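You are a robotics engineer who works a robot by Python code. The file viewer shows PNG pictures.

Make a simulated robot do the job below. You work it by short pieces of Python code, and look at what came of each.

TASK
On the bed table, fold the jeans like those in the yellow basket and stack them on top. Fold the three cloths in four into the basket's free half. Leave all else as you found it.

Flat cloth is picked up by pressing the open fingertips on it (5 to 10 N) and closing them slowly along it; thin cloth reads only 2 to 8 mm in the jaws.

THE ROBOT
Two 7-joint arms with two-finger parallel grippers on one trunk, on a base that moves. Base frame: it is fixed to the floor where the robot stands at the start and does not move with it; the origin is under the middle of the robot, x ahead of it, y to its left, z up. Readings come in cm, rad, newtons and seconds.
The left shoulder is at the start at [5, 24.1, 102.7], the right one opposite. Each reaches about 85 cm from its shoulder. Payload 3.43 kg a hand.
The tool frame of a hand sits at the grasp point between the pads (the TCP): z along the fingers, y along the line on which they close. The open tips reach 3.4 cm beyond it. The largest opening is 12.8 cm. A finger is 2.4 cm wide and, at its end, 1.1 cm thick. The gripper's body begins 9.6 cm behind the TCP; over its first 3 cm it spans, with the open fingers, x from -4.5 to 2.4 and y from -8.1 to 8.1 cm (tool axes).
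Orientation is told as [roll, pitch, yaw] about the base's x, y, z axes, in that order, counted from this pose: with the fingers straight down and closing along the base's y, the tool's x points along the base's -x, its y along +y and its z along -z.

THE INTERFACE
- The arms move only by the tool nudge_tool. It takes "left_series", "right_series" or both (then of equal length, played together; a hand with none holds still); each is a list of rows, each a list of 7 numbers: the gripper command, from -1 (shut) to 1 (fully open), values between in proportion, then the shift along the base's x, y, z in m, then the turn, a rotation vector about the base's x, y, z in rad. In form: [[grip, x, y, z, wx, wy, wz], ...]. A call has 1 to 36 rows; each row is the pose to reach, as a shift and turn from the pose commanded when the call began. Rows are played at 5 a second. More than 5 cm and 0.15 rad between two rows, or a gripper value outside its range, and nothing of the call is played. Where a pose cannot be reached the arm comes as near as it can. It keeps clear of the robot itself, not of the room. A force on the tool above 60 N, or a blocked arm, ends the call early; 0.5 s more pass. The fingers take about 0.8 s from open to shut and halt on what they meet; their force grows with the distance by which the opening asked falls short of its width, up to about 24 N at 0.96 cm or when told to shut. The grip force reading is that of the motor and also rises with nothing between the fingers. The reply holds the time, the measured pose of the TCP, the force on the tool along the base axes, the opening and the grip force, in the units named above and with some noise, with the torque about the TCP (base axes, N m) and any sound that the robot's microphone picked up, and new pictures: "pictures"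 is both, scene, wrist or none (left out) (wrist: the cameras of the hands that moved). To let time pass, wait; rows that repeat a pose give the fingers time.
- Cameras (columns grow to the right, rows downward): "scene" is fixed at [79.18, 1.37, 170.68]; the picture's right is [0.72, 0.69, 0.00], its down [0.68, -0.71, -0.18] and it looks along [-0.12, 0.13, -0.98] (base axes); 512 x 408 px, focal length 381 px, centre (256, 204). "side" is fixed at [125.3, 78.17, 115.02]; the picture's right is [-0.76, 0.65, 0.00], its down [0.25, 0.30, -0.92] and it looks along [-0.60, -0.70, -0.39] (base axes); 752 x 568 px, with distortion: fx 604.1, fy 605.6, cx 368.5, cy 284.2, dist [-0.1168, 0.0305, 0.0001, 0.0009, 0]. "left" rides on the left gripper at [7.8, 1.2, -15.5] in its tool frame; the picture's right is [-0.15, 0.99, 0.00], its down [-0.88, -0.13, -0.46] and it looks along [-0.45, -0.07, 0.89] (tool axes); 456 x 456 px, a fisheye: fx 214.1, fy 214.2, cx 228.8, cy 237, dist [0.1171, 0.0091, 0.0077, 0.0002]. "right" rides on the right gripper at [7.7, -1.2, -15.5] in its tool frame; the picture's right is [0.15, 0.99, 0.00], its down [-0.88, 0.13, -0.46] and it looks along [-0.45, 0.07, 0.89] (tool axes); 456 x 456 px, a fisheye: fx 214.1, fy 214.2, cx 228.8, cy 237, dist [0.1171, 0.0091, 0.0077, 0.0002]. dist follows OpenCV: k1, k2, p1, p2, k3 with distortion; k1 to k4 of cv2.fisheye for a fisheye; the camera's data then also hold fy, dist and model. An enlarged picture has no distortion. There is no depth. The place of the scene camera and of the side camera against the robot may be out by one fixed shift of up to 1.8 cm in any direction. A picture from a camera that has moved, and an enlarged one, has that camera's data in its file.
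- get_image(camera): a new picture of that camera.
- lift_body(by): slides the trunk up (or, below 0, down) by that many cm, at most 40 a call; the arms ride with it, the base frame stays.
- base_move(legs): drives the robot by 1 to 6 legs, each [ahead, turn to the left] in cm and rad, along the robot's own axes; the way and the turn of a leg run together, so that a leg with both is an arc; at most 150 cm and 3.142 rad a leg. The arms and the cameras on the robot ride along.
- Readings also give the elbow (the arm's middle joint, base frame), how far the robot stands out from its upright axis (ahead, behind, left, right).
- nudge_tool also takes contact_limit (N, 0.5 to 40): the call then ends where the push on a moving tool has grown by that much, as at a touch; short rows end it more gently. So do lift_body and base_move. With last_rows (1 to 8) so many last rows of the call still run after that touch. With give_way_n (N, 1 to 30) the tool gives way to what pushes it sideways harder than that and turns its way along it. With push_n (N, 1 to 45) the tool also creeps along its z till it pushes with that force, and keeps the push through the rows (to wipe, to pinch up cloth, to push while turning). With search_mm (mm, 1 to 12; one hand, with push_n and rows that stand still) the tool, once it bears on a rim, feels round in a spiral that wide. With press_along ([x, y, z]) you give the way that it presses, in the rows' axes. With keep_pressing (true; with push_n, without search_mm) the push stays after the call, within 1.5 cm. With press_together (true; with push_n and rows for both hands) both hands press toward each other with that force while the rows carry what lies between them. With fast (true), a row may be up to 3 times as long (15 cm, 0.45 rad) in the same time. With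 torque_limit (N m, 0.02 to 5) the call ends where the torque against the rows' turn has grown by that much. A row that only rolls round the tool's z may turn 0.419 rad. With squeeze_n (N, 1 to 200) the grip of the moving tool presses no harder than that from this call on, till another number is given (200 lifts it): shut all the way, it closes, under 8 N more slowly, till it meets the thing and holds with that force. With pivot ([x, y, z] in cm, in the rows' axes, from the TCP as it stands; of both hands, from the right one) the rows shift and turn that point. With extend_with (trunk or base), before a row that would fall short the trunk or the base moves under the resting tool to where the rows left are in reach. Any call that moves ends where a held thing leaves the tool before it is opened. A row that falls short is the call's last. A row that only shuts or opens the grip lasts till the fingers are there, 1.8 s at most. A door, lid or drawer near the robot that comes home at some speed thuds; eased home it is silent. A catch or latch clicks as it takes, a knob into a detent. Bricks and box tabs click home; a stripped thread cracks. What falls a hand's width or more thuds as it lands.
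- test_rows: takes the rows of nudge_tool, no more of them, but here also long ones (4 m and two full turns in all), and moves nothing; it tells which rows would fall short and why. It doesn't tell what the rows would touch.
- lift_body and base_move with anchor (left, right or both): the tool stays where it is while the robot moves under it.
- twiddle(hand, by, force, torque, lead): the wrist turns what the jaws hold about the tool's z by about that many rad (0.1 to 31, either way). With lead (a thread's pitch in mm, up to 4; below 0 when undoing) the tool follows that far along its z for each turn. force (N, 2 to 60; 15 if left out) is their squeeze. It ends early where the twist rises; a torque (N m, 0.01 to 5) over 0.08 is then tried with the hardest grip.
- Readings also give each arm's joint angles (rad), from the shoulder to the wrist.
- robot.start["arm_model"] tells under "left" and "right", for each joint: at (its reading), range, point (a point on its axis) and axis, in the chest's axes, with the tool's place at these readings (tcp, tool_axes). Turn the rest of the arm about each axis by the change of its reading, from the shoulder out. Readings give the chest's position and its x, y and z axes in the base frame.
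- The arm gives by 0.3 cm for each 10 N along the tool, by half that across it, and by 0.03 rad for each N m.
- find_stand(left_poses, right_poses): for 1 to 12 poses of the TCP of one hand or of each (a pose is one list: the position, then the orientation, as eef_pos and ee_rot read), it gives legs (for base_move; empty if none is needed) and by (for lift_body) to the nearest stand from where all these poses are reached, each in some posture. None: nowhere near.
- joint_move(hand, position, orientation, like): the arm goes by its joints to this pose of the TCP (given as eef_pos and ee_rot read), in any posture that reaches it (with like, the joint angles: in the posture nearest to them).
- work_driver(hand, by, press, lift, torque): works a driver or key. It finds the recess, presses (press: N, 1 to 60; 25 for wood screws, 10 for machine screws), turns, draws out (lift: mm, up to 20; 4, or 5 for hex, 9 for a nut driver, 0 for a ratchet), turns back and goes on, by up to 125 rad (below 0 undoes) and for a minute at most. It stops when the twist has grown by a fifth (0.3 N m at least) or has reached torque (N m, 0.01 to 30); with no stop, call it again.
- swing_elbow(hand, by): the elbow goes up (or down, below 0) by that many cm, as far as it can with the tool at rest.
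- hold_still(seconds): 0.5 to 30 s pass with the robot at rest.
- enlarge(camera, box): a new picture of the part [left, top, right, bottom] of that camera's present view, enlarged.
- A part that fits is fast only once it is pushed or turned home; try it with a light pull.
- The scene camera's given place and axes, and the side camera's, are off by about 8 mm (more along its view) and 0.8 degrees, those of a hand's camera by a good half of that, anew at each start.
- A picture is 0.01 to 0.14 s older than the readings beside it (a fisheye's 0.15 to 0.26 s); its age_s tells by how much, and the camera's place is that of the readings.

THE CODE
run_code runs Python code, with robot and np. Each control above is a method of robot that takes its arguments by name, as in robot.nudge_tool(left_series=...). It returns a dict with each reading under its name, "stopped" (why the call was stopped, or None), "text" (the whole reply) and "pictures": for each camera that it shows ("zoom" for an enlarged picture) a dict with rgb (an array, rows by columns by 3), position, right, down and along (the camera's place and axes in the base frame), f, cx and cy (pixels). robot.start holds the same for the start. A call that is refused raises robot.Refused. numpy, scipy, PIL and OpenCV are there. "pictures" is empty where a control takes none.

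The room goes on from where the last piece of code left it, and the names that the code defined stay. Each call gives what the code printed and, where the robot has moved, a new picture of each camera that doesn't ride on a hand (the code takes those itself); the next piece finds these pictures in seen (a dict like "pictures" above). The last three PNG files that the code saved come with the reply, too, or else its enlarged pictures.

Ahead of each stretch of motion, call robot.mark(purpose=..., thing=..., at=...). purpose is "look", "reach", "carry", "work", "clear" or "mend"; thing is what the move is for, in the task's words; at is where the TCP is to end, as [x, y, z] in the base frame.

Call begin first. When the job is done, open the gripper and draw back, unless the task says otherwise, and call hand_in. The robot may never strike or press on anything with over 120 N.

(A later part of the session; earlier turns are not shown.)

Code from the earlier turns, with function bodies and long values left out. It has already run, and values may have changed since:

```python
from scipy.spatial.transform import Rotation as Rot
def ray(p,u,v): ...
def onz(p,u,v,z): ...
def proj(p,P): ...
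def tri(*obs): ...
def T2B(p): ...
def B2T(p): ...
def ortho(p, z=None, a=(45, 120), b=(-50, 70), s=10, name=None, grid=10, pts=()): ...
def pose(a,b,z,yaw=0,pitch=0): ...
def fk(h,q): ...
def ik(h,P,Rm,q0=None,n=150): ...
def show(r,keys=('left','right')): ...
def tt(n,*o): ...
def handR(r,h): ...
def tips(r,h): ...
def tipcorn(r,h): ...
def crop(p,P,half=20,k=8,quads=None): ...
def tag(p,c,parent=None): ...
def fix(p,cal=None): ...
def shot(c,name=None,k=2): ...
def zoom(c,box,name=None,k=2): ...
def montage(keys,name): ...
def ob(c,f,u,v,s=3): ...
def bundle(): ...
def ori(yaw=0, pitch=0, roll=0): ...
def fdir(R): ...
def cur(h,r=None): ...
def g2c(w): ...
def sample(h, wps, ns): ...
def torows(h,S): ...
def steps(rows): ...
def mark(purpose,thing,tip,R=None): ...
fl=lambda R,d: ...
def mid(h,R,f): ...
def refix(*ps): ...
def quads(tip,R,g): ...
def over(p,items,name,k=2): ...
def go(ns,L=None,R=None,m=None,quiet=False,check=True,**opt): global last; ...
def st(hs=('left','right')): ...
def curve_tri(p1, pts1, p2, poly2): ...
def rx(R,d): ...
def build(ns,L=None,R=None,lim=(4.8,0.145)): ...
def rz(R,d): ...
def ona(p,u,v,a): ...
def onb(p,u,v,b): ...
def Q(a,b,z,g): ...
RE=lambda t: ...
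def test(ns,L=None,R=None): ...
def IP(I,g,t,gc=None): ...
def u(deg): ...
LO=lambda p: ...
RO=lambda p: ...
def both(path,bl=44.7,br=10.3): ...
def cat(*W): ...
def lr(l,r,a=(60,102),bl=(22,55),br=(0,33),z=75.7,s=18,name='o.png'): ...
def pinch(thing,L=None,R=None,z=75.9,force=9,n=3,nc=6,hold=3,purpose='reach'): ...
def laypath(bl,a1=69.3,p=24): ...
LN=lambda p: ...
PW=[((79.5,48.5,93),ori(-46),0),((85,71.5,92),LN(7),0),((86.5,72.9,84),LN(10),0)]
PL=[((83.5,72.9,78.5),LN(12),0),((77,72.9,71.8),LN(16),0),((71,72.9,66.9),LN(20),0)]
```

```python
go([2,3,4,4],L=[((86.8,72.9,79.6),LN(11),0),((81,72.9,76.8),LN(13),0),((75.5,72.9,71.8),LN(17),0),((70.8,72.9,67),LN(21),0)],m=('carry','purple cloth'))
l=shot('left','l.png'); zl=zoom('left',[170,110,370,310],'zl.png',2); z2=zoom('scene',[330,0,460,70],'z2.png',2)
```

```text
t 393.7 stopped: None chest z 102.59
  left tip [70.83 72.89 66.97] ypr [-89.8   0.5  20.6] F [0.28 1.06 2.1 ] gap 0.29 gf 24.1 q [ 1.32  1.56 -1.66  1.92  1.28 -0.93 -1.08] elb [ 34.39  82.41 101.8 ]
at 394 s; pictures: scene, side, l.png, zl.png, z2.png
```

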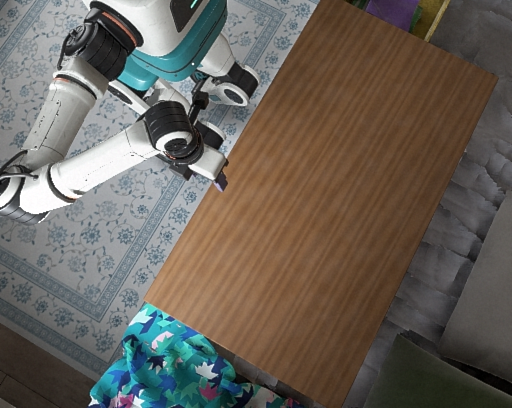

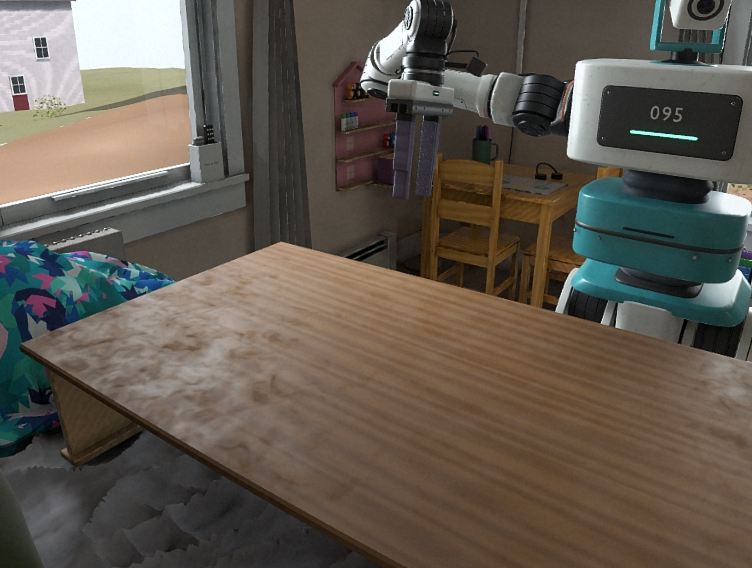

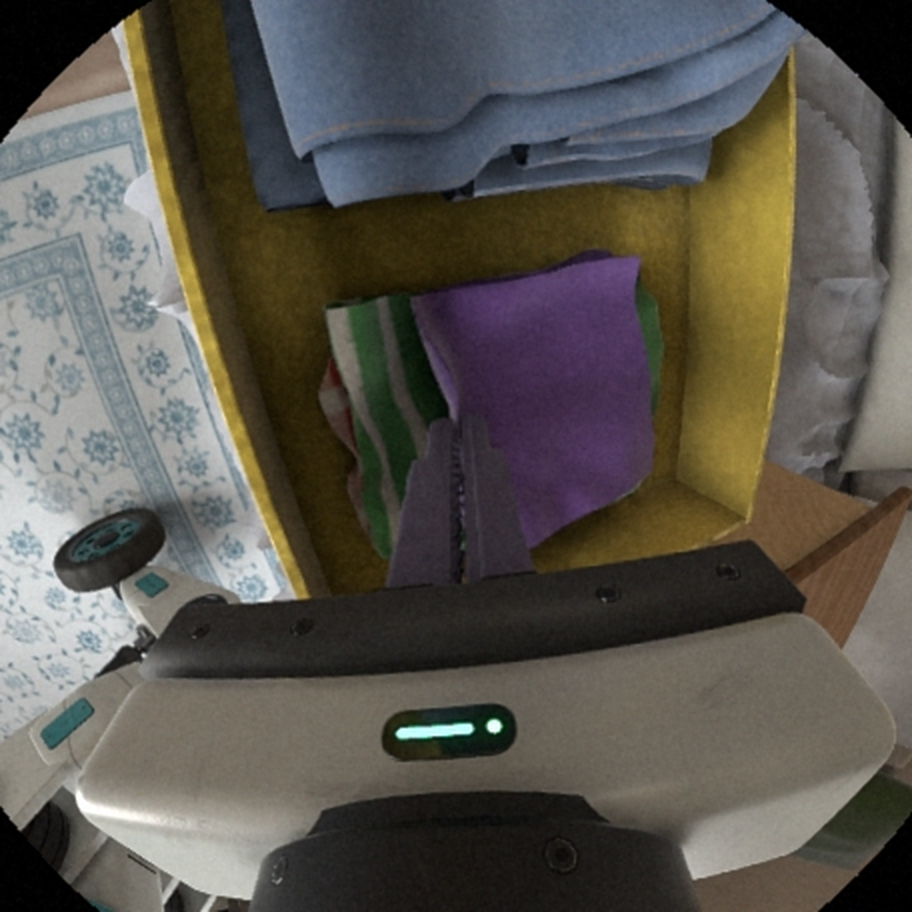

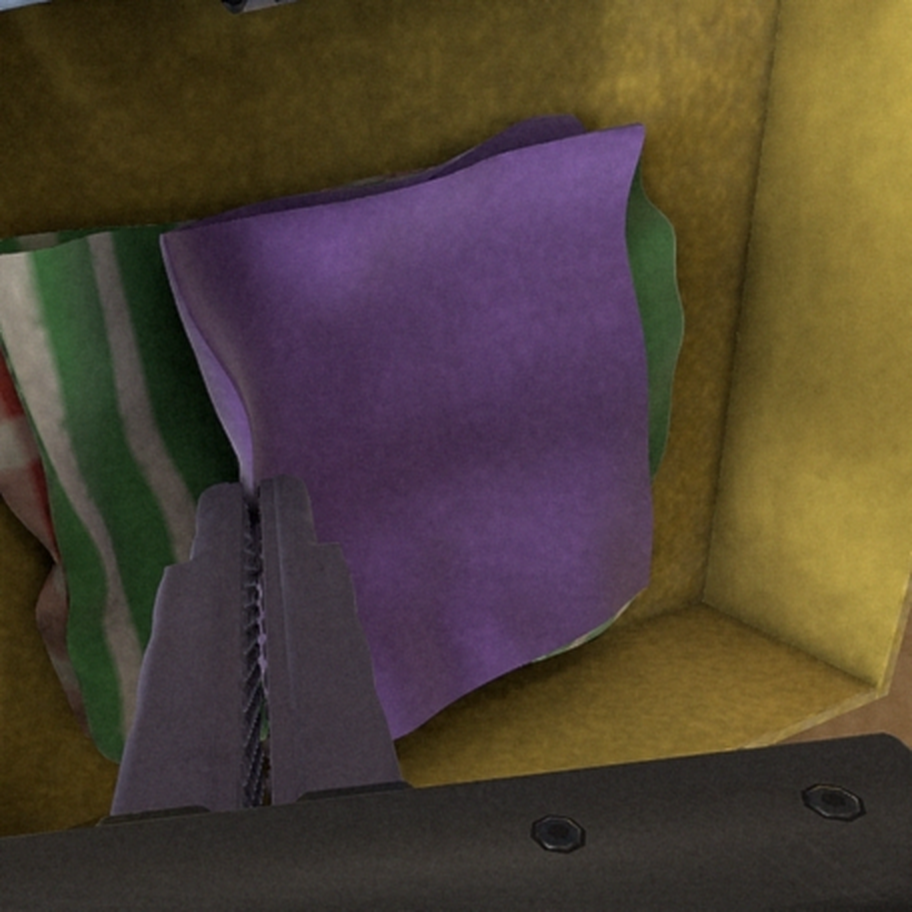

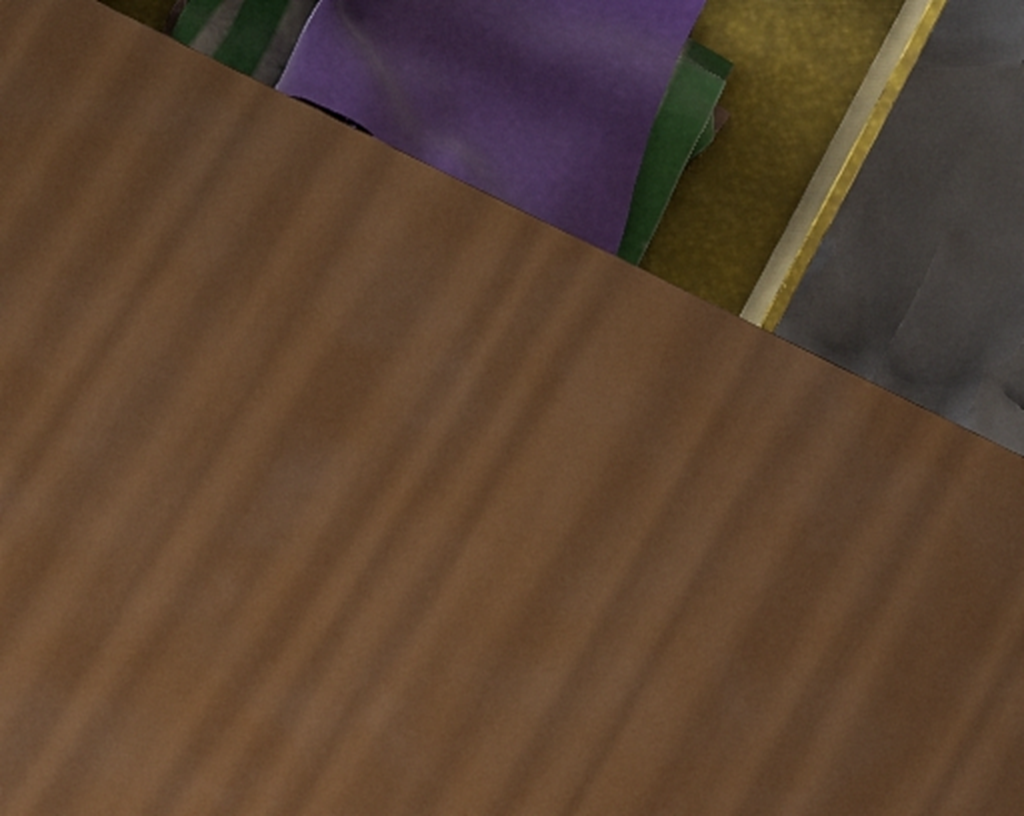

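```python
go([3],L=[((71.7,72.9,67.5),LN(21),2.8)],m=('carry','purple cloth'),quiet=True)
go([2,5],L=[((70.4,72.9,71.3),LN(19),3.2),((72,74,88),LN(5),5)],m=('clear','purple cloth'))
l=shot('left','l.png'); zl=zoom('left',[90,0,370,280],'zl.png',2.5); z2=zoom('scene',[330,0,460,70],'z2.png',2)
```

```text
t 396.7 stopped: None chest z 102.68
  left tip [71.98 73.95 88.01] ypr [-90.3  -0.1   5.1] F [0.66 0.13 1.6 ] gap 4.99 gf 0.1 q [ 1.75  1.3  -1.4   1.58  1.59 -1.83 -1.28] elb [ 42.11  80.65 104.8 ]
at 397 s; pictures: scene, side, l.png, zl.png, z2.png
```

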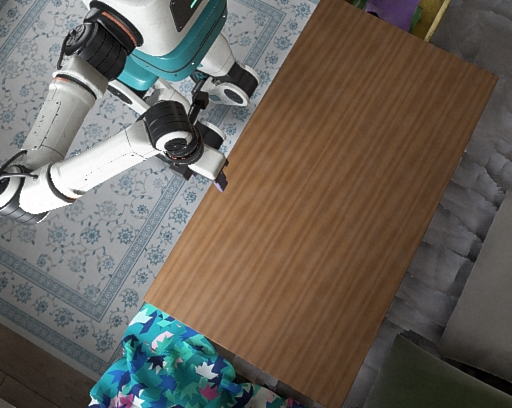

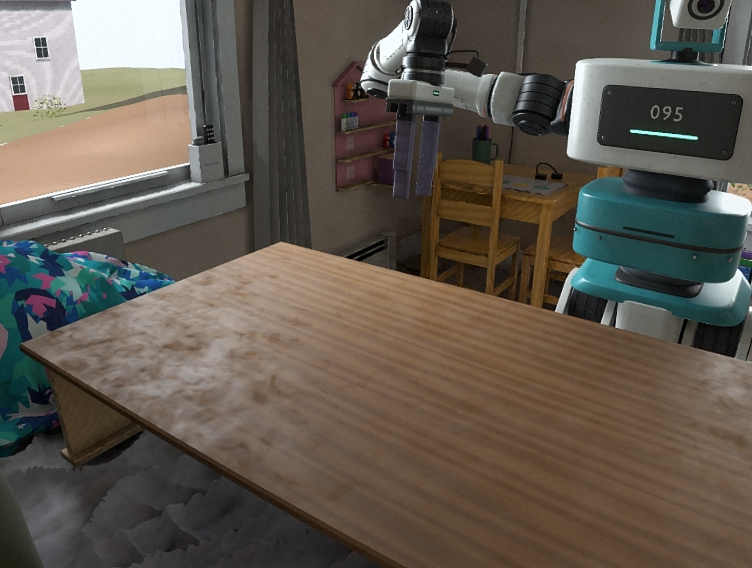

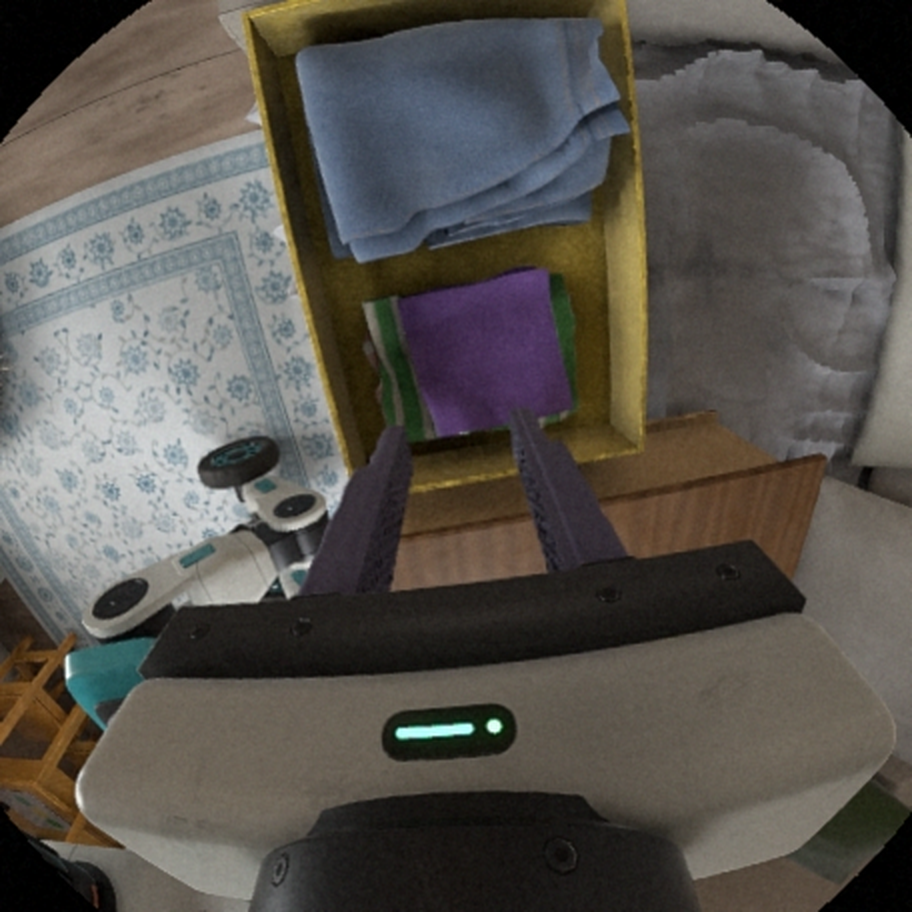

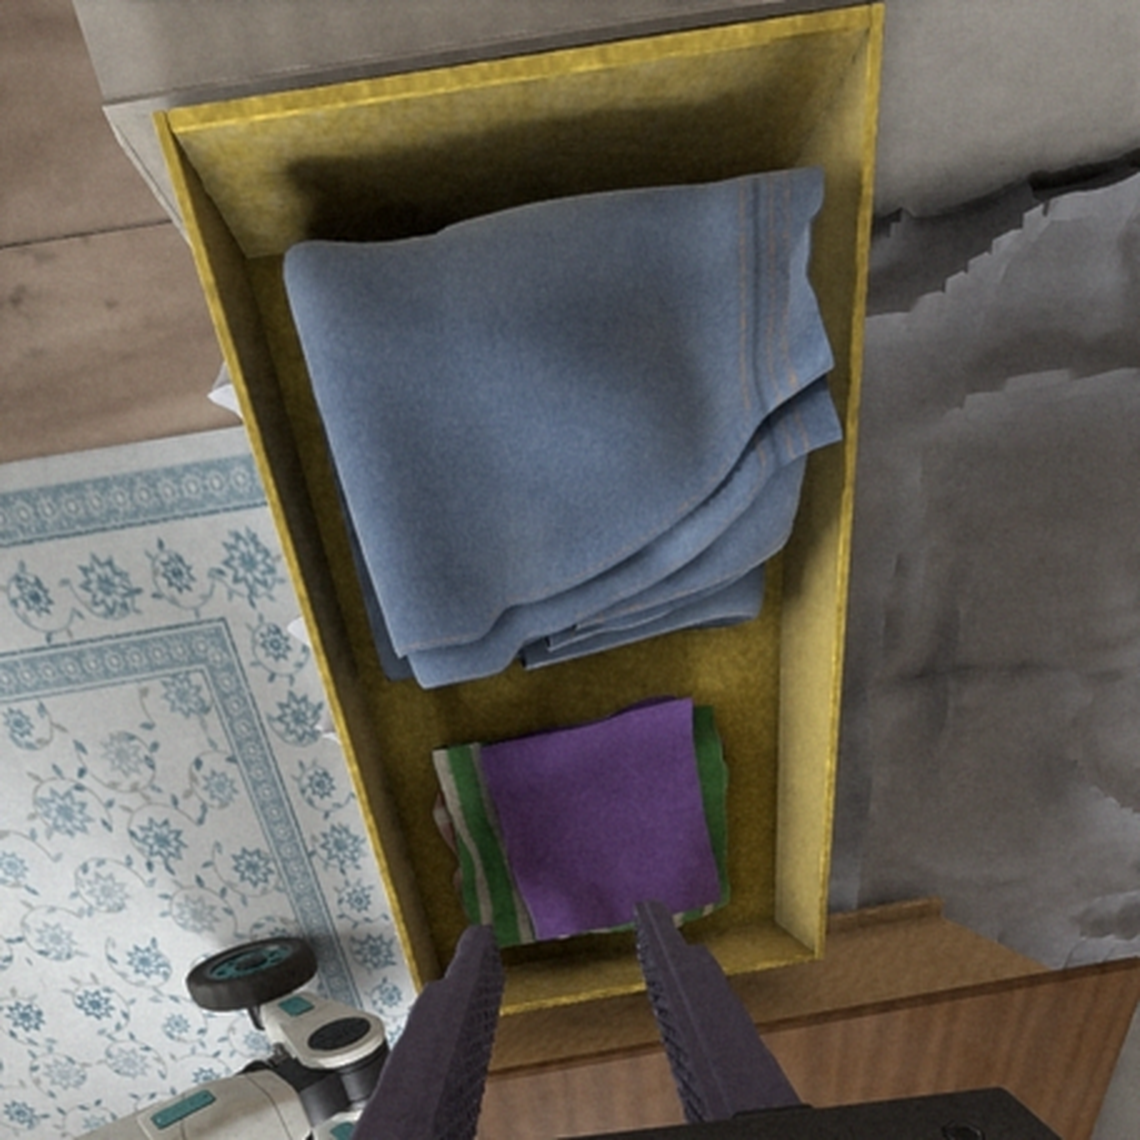

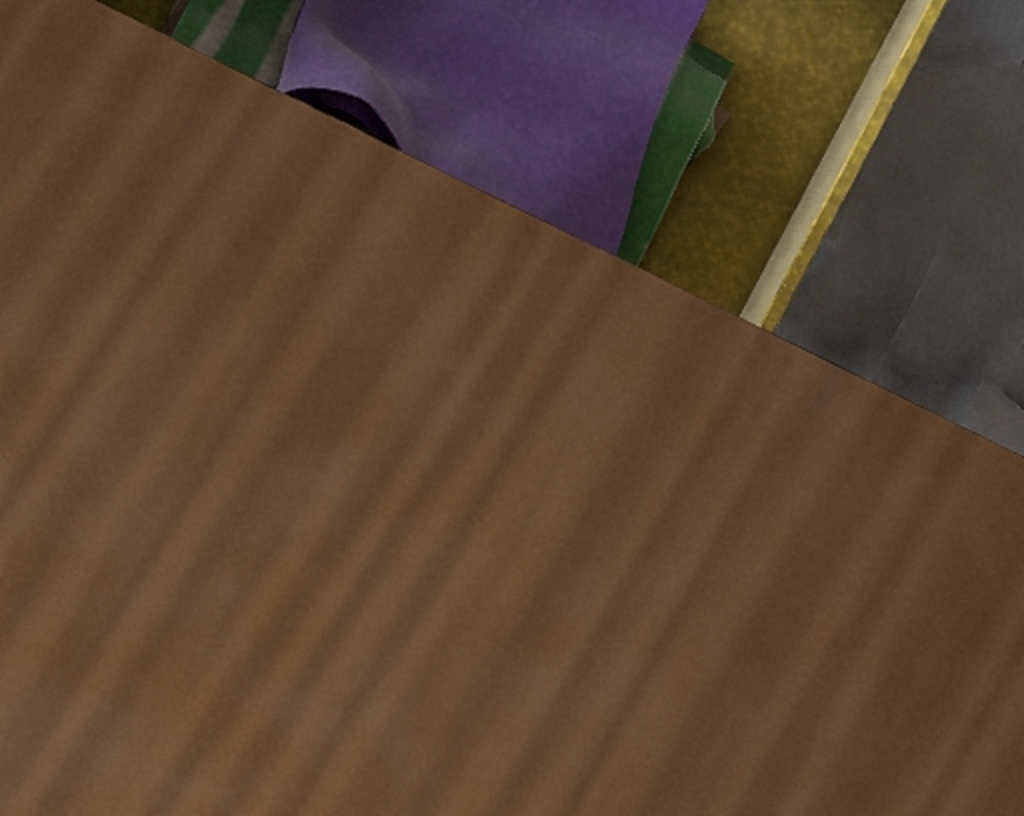

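```python
lA=l; zlA=zl
r=shot('right','r.png'); print(proj(r,T2B(np.array([[87,95,74],[70,72,68.]]))))
zl2=zoom('left',[240,0,330,110],'zl.png',2)
for z in (72,74,76,78): print(z,[B2T(onz(zlA,x/2.5,y/2.5,z)).round(1).tolist() for x,y in ((833,368),(842,440),(820,170),(290,245),(400,655))])
```

```text
[[ 435.52 -262.04]
 [ 333.08 -203.04]]
72 [[89.2, 93.4, 72.0], [89.8, 90.8, 72.0], [88.3, 99.6, 72.0], [66.1, 99.9, 72.0], [66.4, 85.2, 72.0]]
74 [[88.2, 92.8, 74.0], [88.8, 90.3, 74.0], [87.3, 98.6, 74.0], [66.4, 98.9, 74.0], [66.7, 85.0, 74.0]]
76 [[87.2, 92.1, 76.0], [87.7, 89.8, 76.0], [86.4, 97.6, 76.0], [66.7, 97.9, 76.0], [66.9, 84.8, 76.0]]
78 [[86.2, 91.5, 78.0], [86.7, 89.3, 78.0], [85.4, 96.6, 78.0], [67.0, 96.9, 78.0], [67.2, 84.6, 78.0]]
at 397 s; pictures: r.png, zl.png
```

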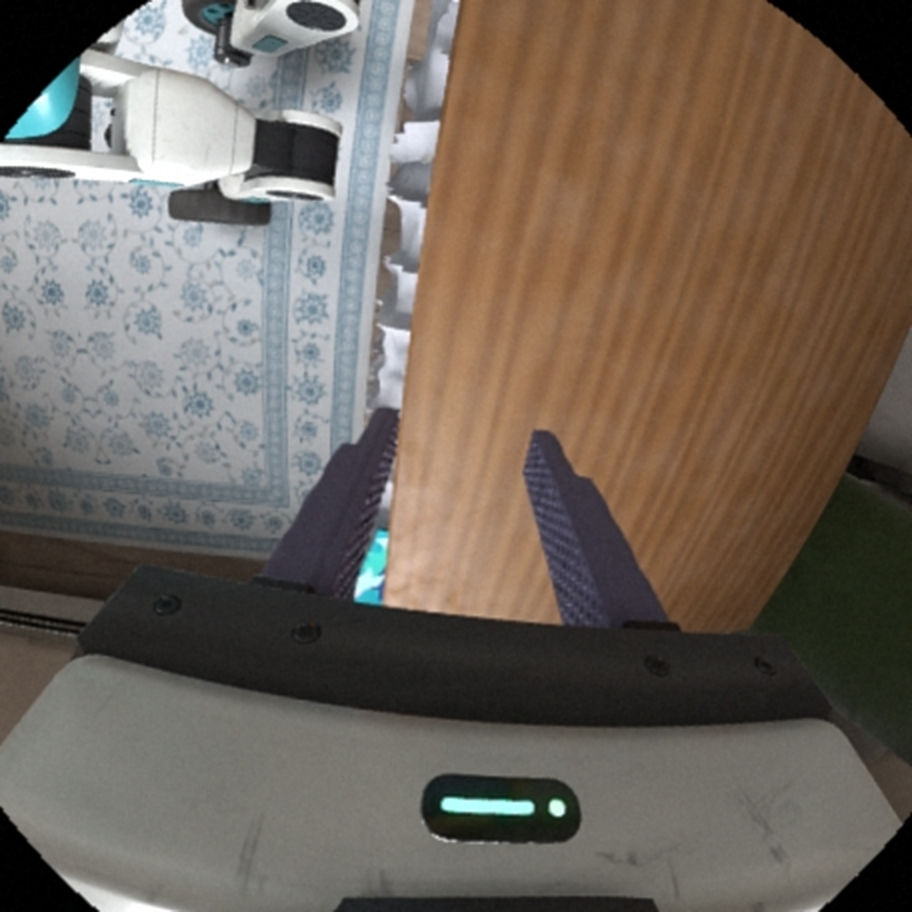

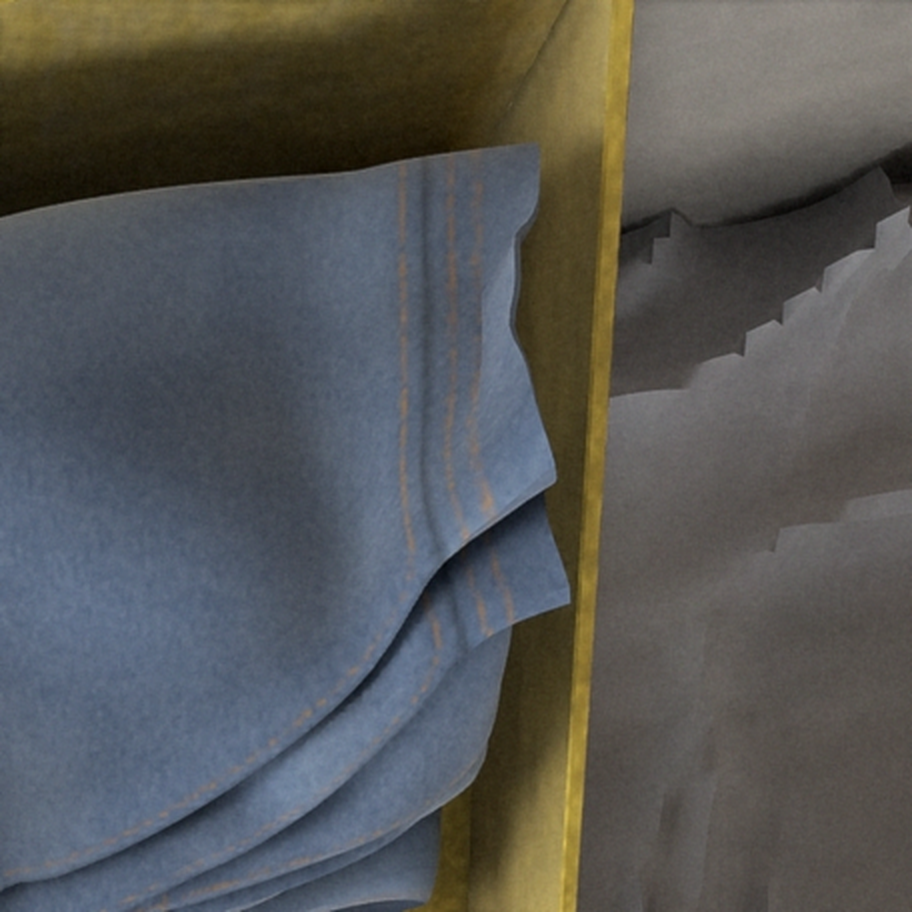

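```python
go([5],L=[((59,73,92),LN(10),7)],m=('clear','purple cloth'))
l=shot('left','l.png')
c=proj(l,T2B(np.array([[77,88,72.]])))[0]; print(c)
zlB=zoom('left',[max(0,c[0]-115),0,min(456,c[0]+115),230],'zl.png',2.5)
```

```text
t 398.2 stopped: None chest z 102.68
  left tip [59.07 73.09 91.98] ypr [-90.2  -0.3   9.9] F [-0.14  0.24  1.5 ] gap 7.02 gf 0.1 q [ 1.82  1.68 -1.23  2.05  1.75 -1.95 -1.15] elb [ 30.59  82.49 103.  ]
[294.58  86.44]
at 398 s; pictures: scene, side, l.png, zl.png
```

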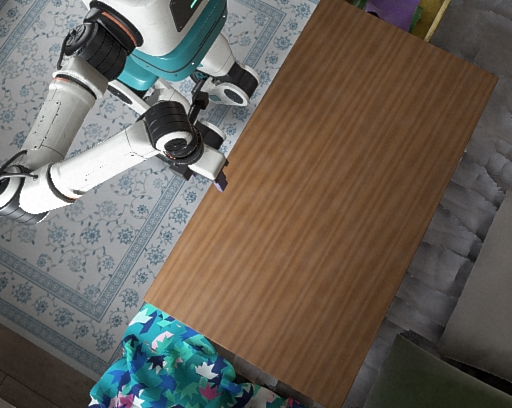

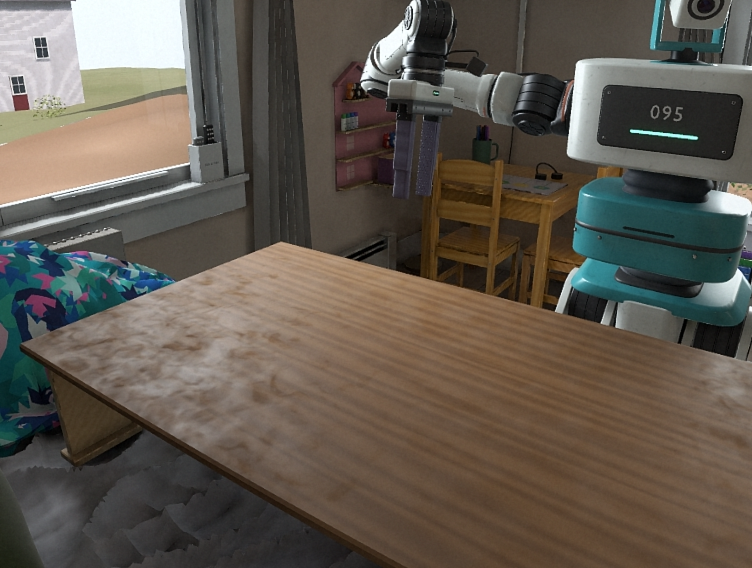

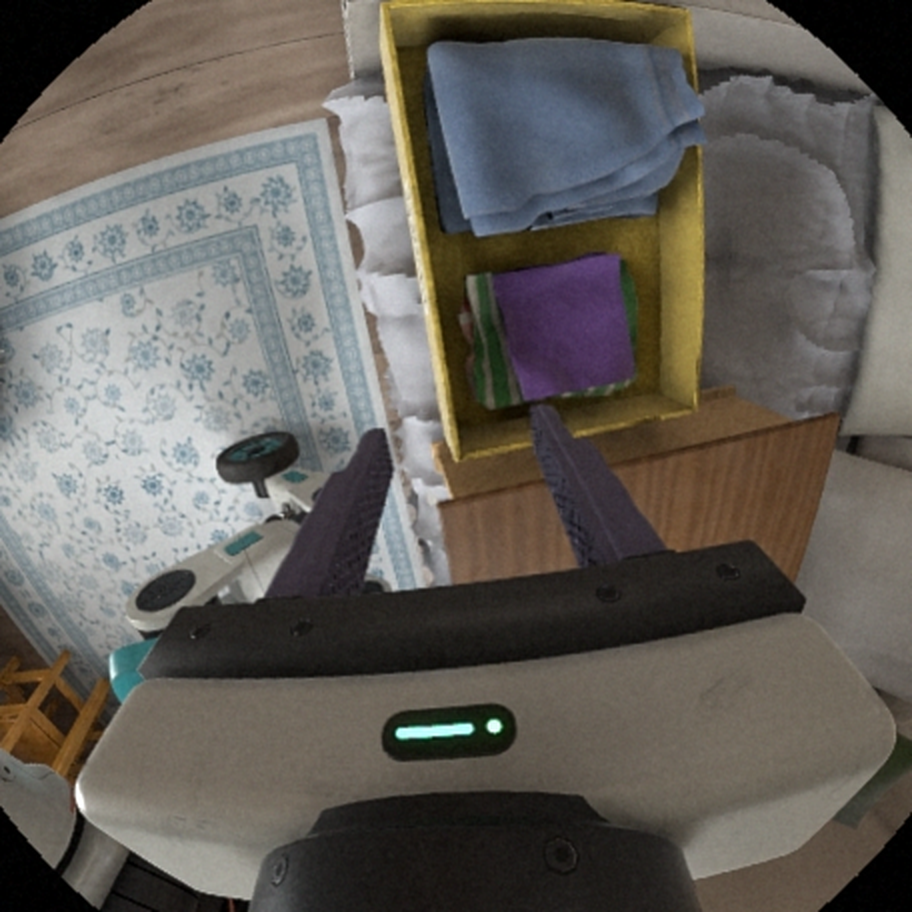

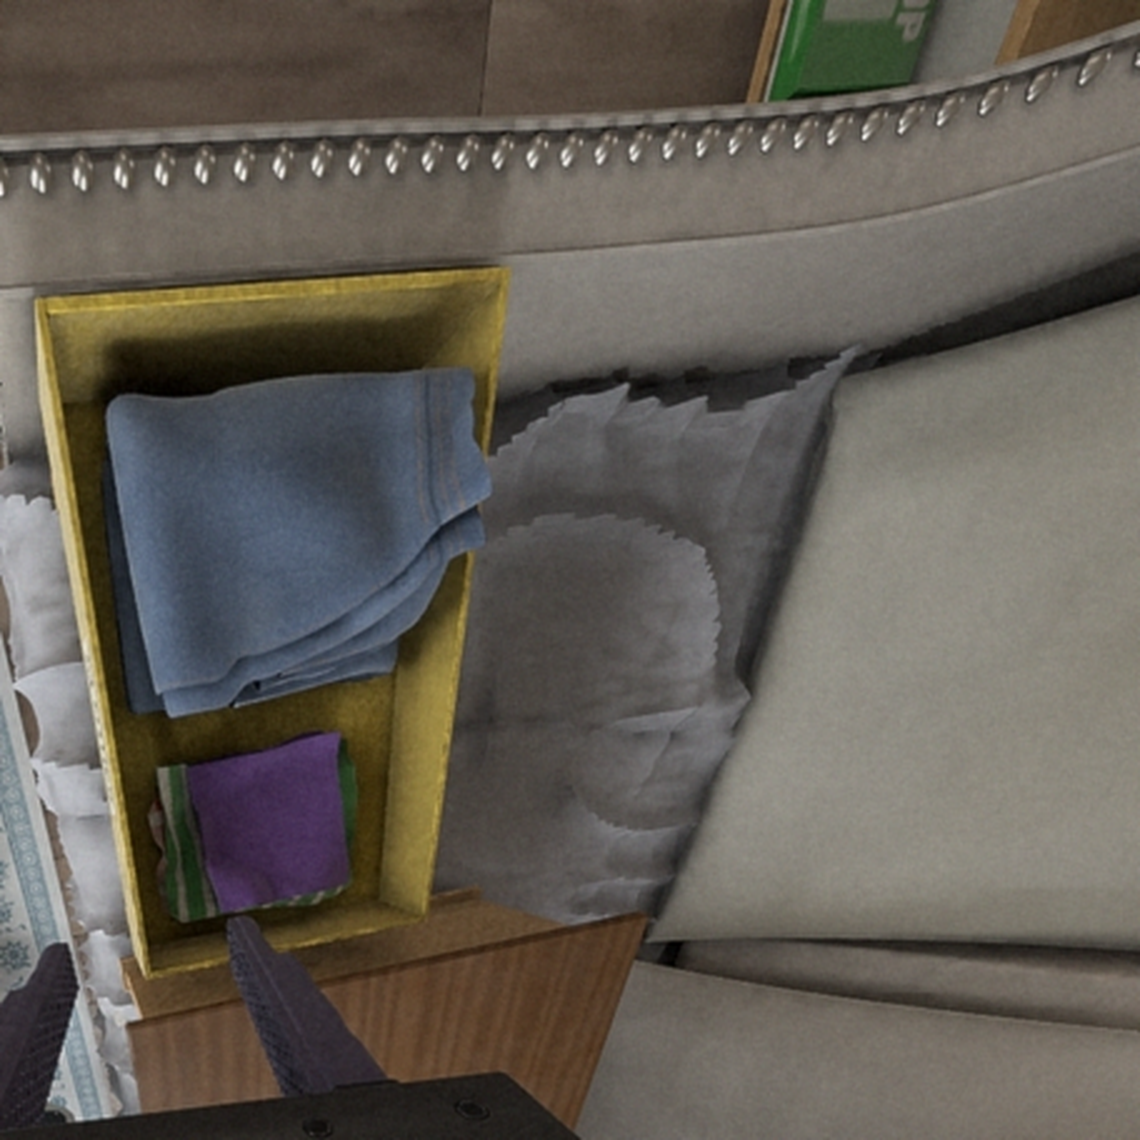

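```python
k=2.5
for n,pa,pb in (('waist top corner',(833,368),(491,495)),('waist 2nd corner',(842,440),(484,541)),('waist far corner',(821,168),(473,369)),('seam at band',(765,415),(440,526)),('fold corner top',(400,656),(160,692)),('fold corner low',(425,688),(171,717)),('fold far corner',(290,247),(112,399)),('crotch',(505,607),(240,659)),
  ('model corner',(388,678),(133,711)),('model far',(757,617),(391,672)),
  ('purple 1',(692,699),(339,732)),('purple 2',(481,747),(189,767)),('purple 3',(537,935),(219,912)),('purple 4',(719,903),(346,883)),('green 1',(434,750),(158,768)),('rim FL',(882,4),(510,268)),('rim NL',(155,113),(35,298)),('rim FR',(824,958),(427,915))):
    tt(n,(zlA,pa[0]/k,pa[1]/k),(zlB,pb[0]/k,pb[1]/k))
```

```text
waist top corner [87.51 92.35 75.39] [0.03, 0.03]
waist 2nd corner [89.05 90.54 73.47] [0.12, 0.12]
waist far corner [ 88.85 100.14  70.91] [0.04, 0.04]
seam at band [85.11 91.58 74.1 ] [0.01, 0.01]
fold corner top [65.98 85.38 69.21] [0.01, 0.01]
fold corner low [66.84 83.64 68.3 ] [0.02, 0.02]
fold far corner [ 65.43 101.91  67.96] [0.05, 0.05]
crotch [72.31 86.64 70.07] [0.07, 0.07]
model corner [64.32 84.73 65.08] [0.02, 0.02]
model far [88.19 84.47 65.47] [0.01, 0.01]
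purple 1 [84.21 80.37 63.87] [0.03, 0.03]
purple 2 [69.16 79.66 63.44] [0.06, 0.06]
purple 3 [70.59 65.23 64.22] [0.17, 0.17]
purple 4 [85.64 65.17 63.73] [0.03, 0.03]
green 1 [66.   80.04 64.29] [0.05, 0.05]
rim FL [ 92.05 105.2   69.25] [0.04, 0.04]
rim NL [ 61.48 105.83  68.73] [0.0, 0.0]
rim FR [91.54 61.7  69.54] [0.19, 0.19]
at 398 s; pictures: none, as the robot has not moved
```

```python
def RP(yaw,t,az=38):   # fingers lean by t toward azimuth az
    ax=np.array([np.sin(np.radians(az)),-np.cos(np.radians(az)),0]); return Rot.from_rotvec(ax*np.radians(t))*ori(yaw)
for yaw,t in ((0,22),(20,22),(0,26)):
    R_=RP(yaw,t); print(yaw,t,fdir(R_).round(2))
    test([6,3,2],L=[((76,85,88),mid('left',R_,.75),3),((85.5,92.5,80),R_,3),((86,93,70),R_,3)])
# headboard rail
tt('rail',(zlA,105/k,105/k),(zlB,0/k,287/k))
for z in (85,95,105): print(z,B2T(onz(zlB,325/k,160/k,z)).round(1),B2T(onz(zlB,325/k,125/k,z)).round(1))
```

```text
0 22 [ 0.3   0.23 -0.93]
[11] every row is in reach
20 22 [ 0.3   0.23 -0.93]
[11] every row is in reach
0 26 [ 0.35  0.27 -0.9 ]
[11] every row is in reach
rail [ 59.57 106.34  68.65] [0.05, 0.05]
85 [70.9 98.9 85. ] [70.8 99.6 85. ]
95 [65.5 92.  95. ] [65.5 92.5 95. ]
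105 [ 60.2  85.2 105. ] [ 60.1  85.3 105. ]
at 398 s; pictures: scene, side
```

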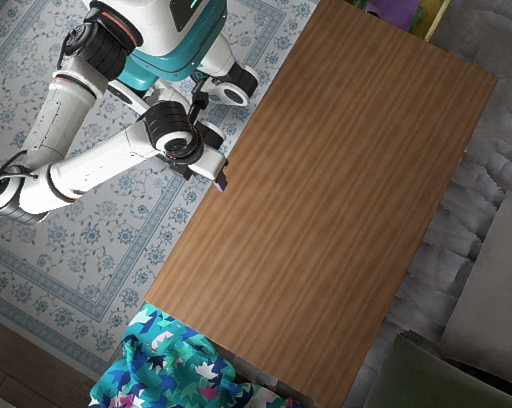

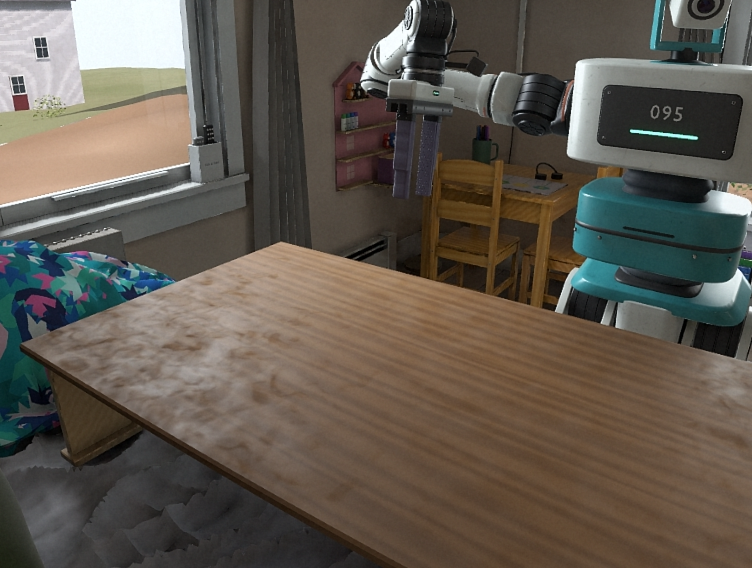

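```python
R_=RP(0,24,30)
go([9,4],L=[((77,85,87),mid('left',R_,.8),3),((85.8,93,78),R_,2.6)],m=('reach','jeans'),quiet=True)
go([5,4],L=[((86.9,93.3,72),R_,2.6),((87.1,93.3,68.6),R_,2.6)],m=('work','jeans'),contact_limit=7)
l1=shot('left','l1.png')
go([3,4],L=[((85.6,92.6,75),R_,2.6),((80,89,84),R_,5)],m=('clear','jeans'))
l=shot('left','l.png'); c=proj(l,T2B(np.array([[84,93,72.]])))[0]; zlC=zoom('left',[c[0]-90,c[1]-90,c[0]+90,c[1]+90],'zl.png',2.5)
```

```text
t 405.4 stopped: stopped in row 8 (left hand): the force on the tool changed by as much as was asked; the commanded pose now lies on the row's line, as far along as the tool got chest z 102.68
  left tip [87.05 93.35 71.04] ypr [-2.  20.9 12.4] F [-0.57  0.98  4.2 ] gap 2.61 gf 0.1 q [ 1.36  1.   -1.43  0.65  1.45 -1.04 -0.3 ] elb [50.04 76.25 99.1 ]
  > stopped in row 8 (left hand): the force on the tool changed by as much as was asked; the commanded pose now lies on the row's line, as far along as the tool got
t 407.2 stopped: None chest z 102.68
  left tip [79.95 88.97 83.85] ypr [-2.5 20.4 13.1] F [-0.26  0.59  0.7 ] gap 5.02 gf 0.1 q [ 1.55  1.34 -1.36  1.32  1.3  -1.4  -0.01] elb [ 41.07  81.03 103.  ]
at 407 s; pictures: scene, side, l1.png, l.png, zl.png
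```

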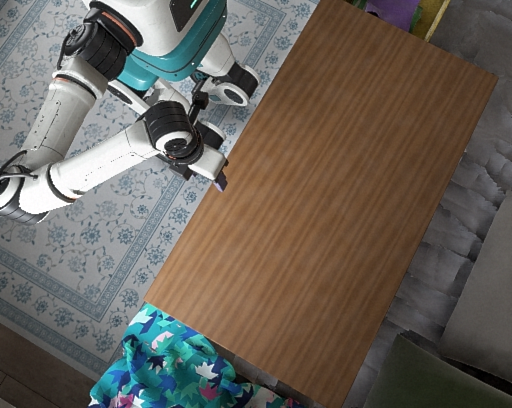

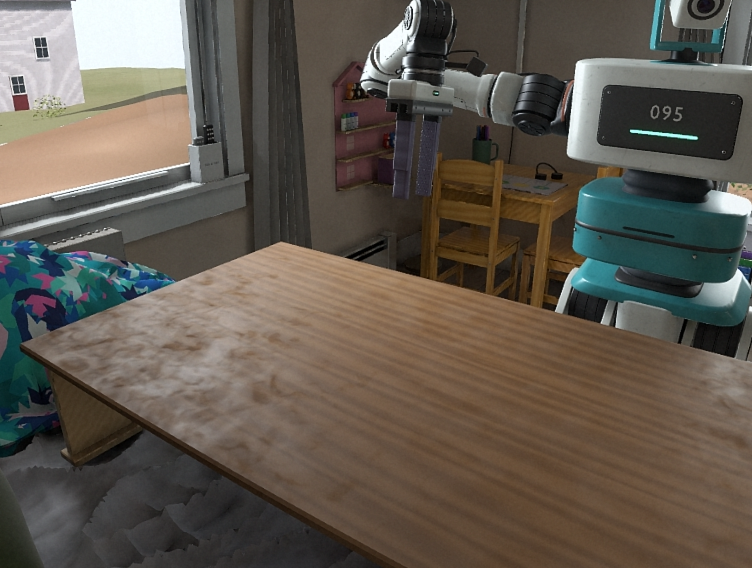

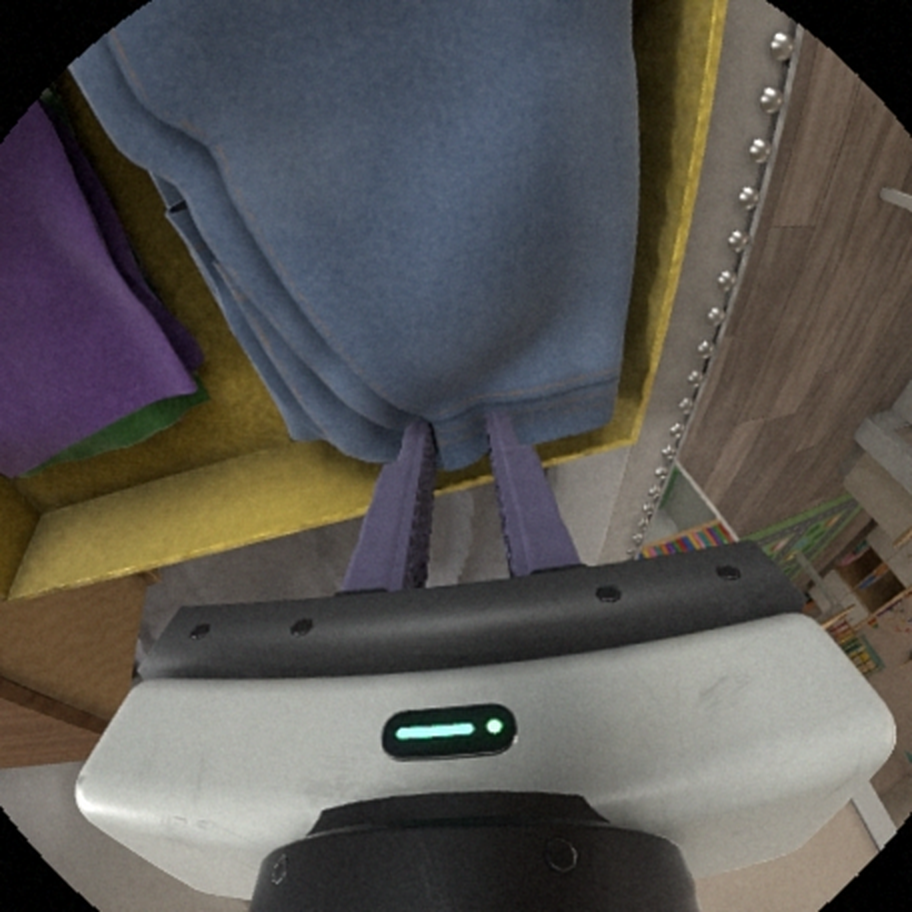

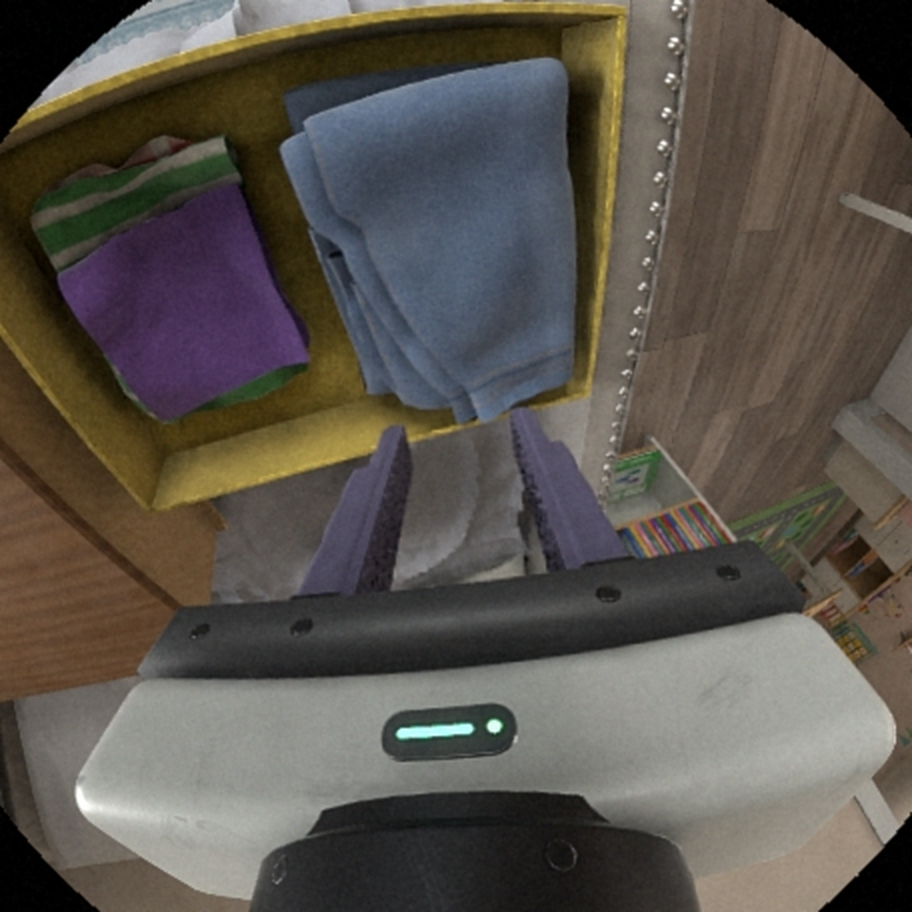

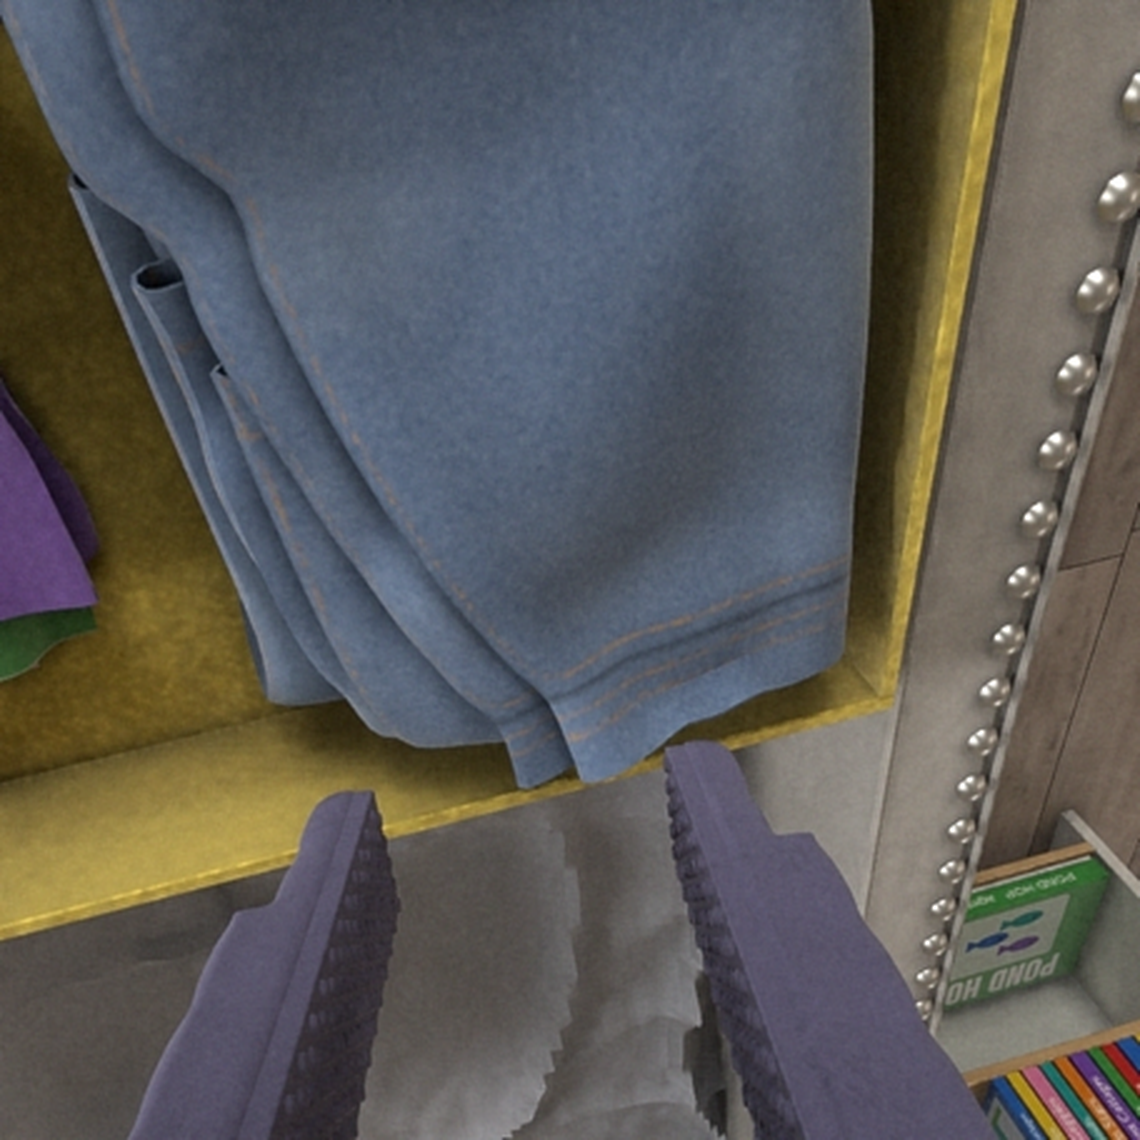

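```python
lC=l
go([7],L=[((60,72,92),ori(0,12),8)],m=('clear','jeans'))
l=shot('left','l.png'); c=proj(l,T2B(np.array([[77,84,68.]])))[0]; print(c)
zlD=zoom('left',[c[0]-85,c[1]-85,min(456,c[0]+85),c[1]+85],'zl.png',2.5)
for z in (71,72,73,74,75): print(z,B2T(onz(zlC,587/2.5,782/2.5,z)).round(1))
st()
```

```text
t 409.0 stopped: None chest z 102.68
  left tip [60.06 72.   91.92] ypr [ 0.3 12.1 -0.1] F [1.02 0.35 1.7 ] gap 8.0 gf 0.1 q [ 1.68  1.68 -1.11  2.08  1.76 -1.88  0.45] elb [ 30.5   82.52 103.4 ]
[286.53 214.34]
71 [90.7 93.6 71. ]
72 [89.8 93.3 72. ]
73 [88.9 93.1 73. ]
74 [88.  92.8 74. ]
75 [87.1 92.5 75. ]
t 409.0 stopped: None chest z 102.68
  left tip [60.06 72.   91.92] ypr [ 0.3 12.1 -0.1] F [1.02 0.35 1.7 ] gap 8.0 gf 0.1 q [ 1.68  1.68 -1.11  2.08  1.76 -1.88  0.45] elb [ 30.5   82.52 103.4 ]
  right tip [60.05 -6.   89.99] ypr [-90.1   0.2   7.7] F [ 0.03  2.06 -0.1 ] gap 6.03 gf 0.0 q [ 2.18  1.36 -1.7   2.21 -1.28  1.78 -0.71] elb [ 36.93 -26.77 107.3 ]
at 409 s; pictures: scene, side, l.png, zl.png
```

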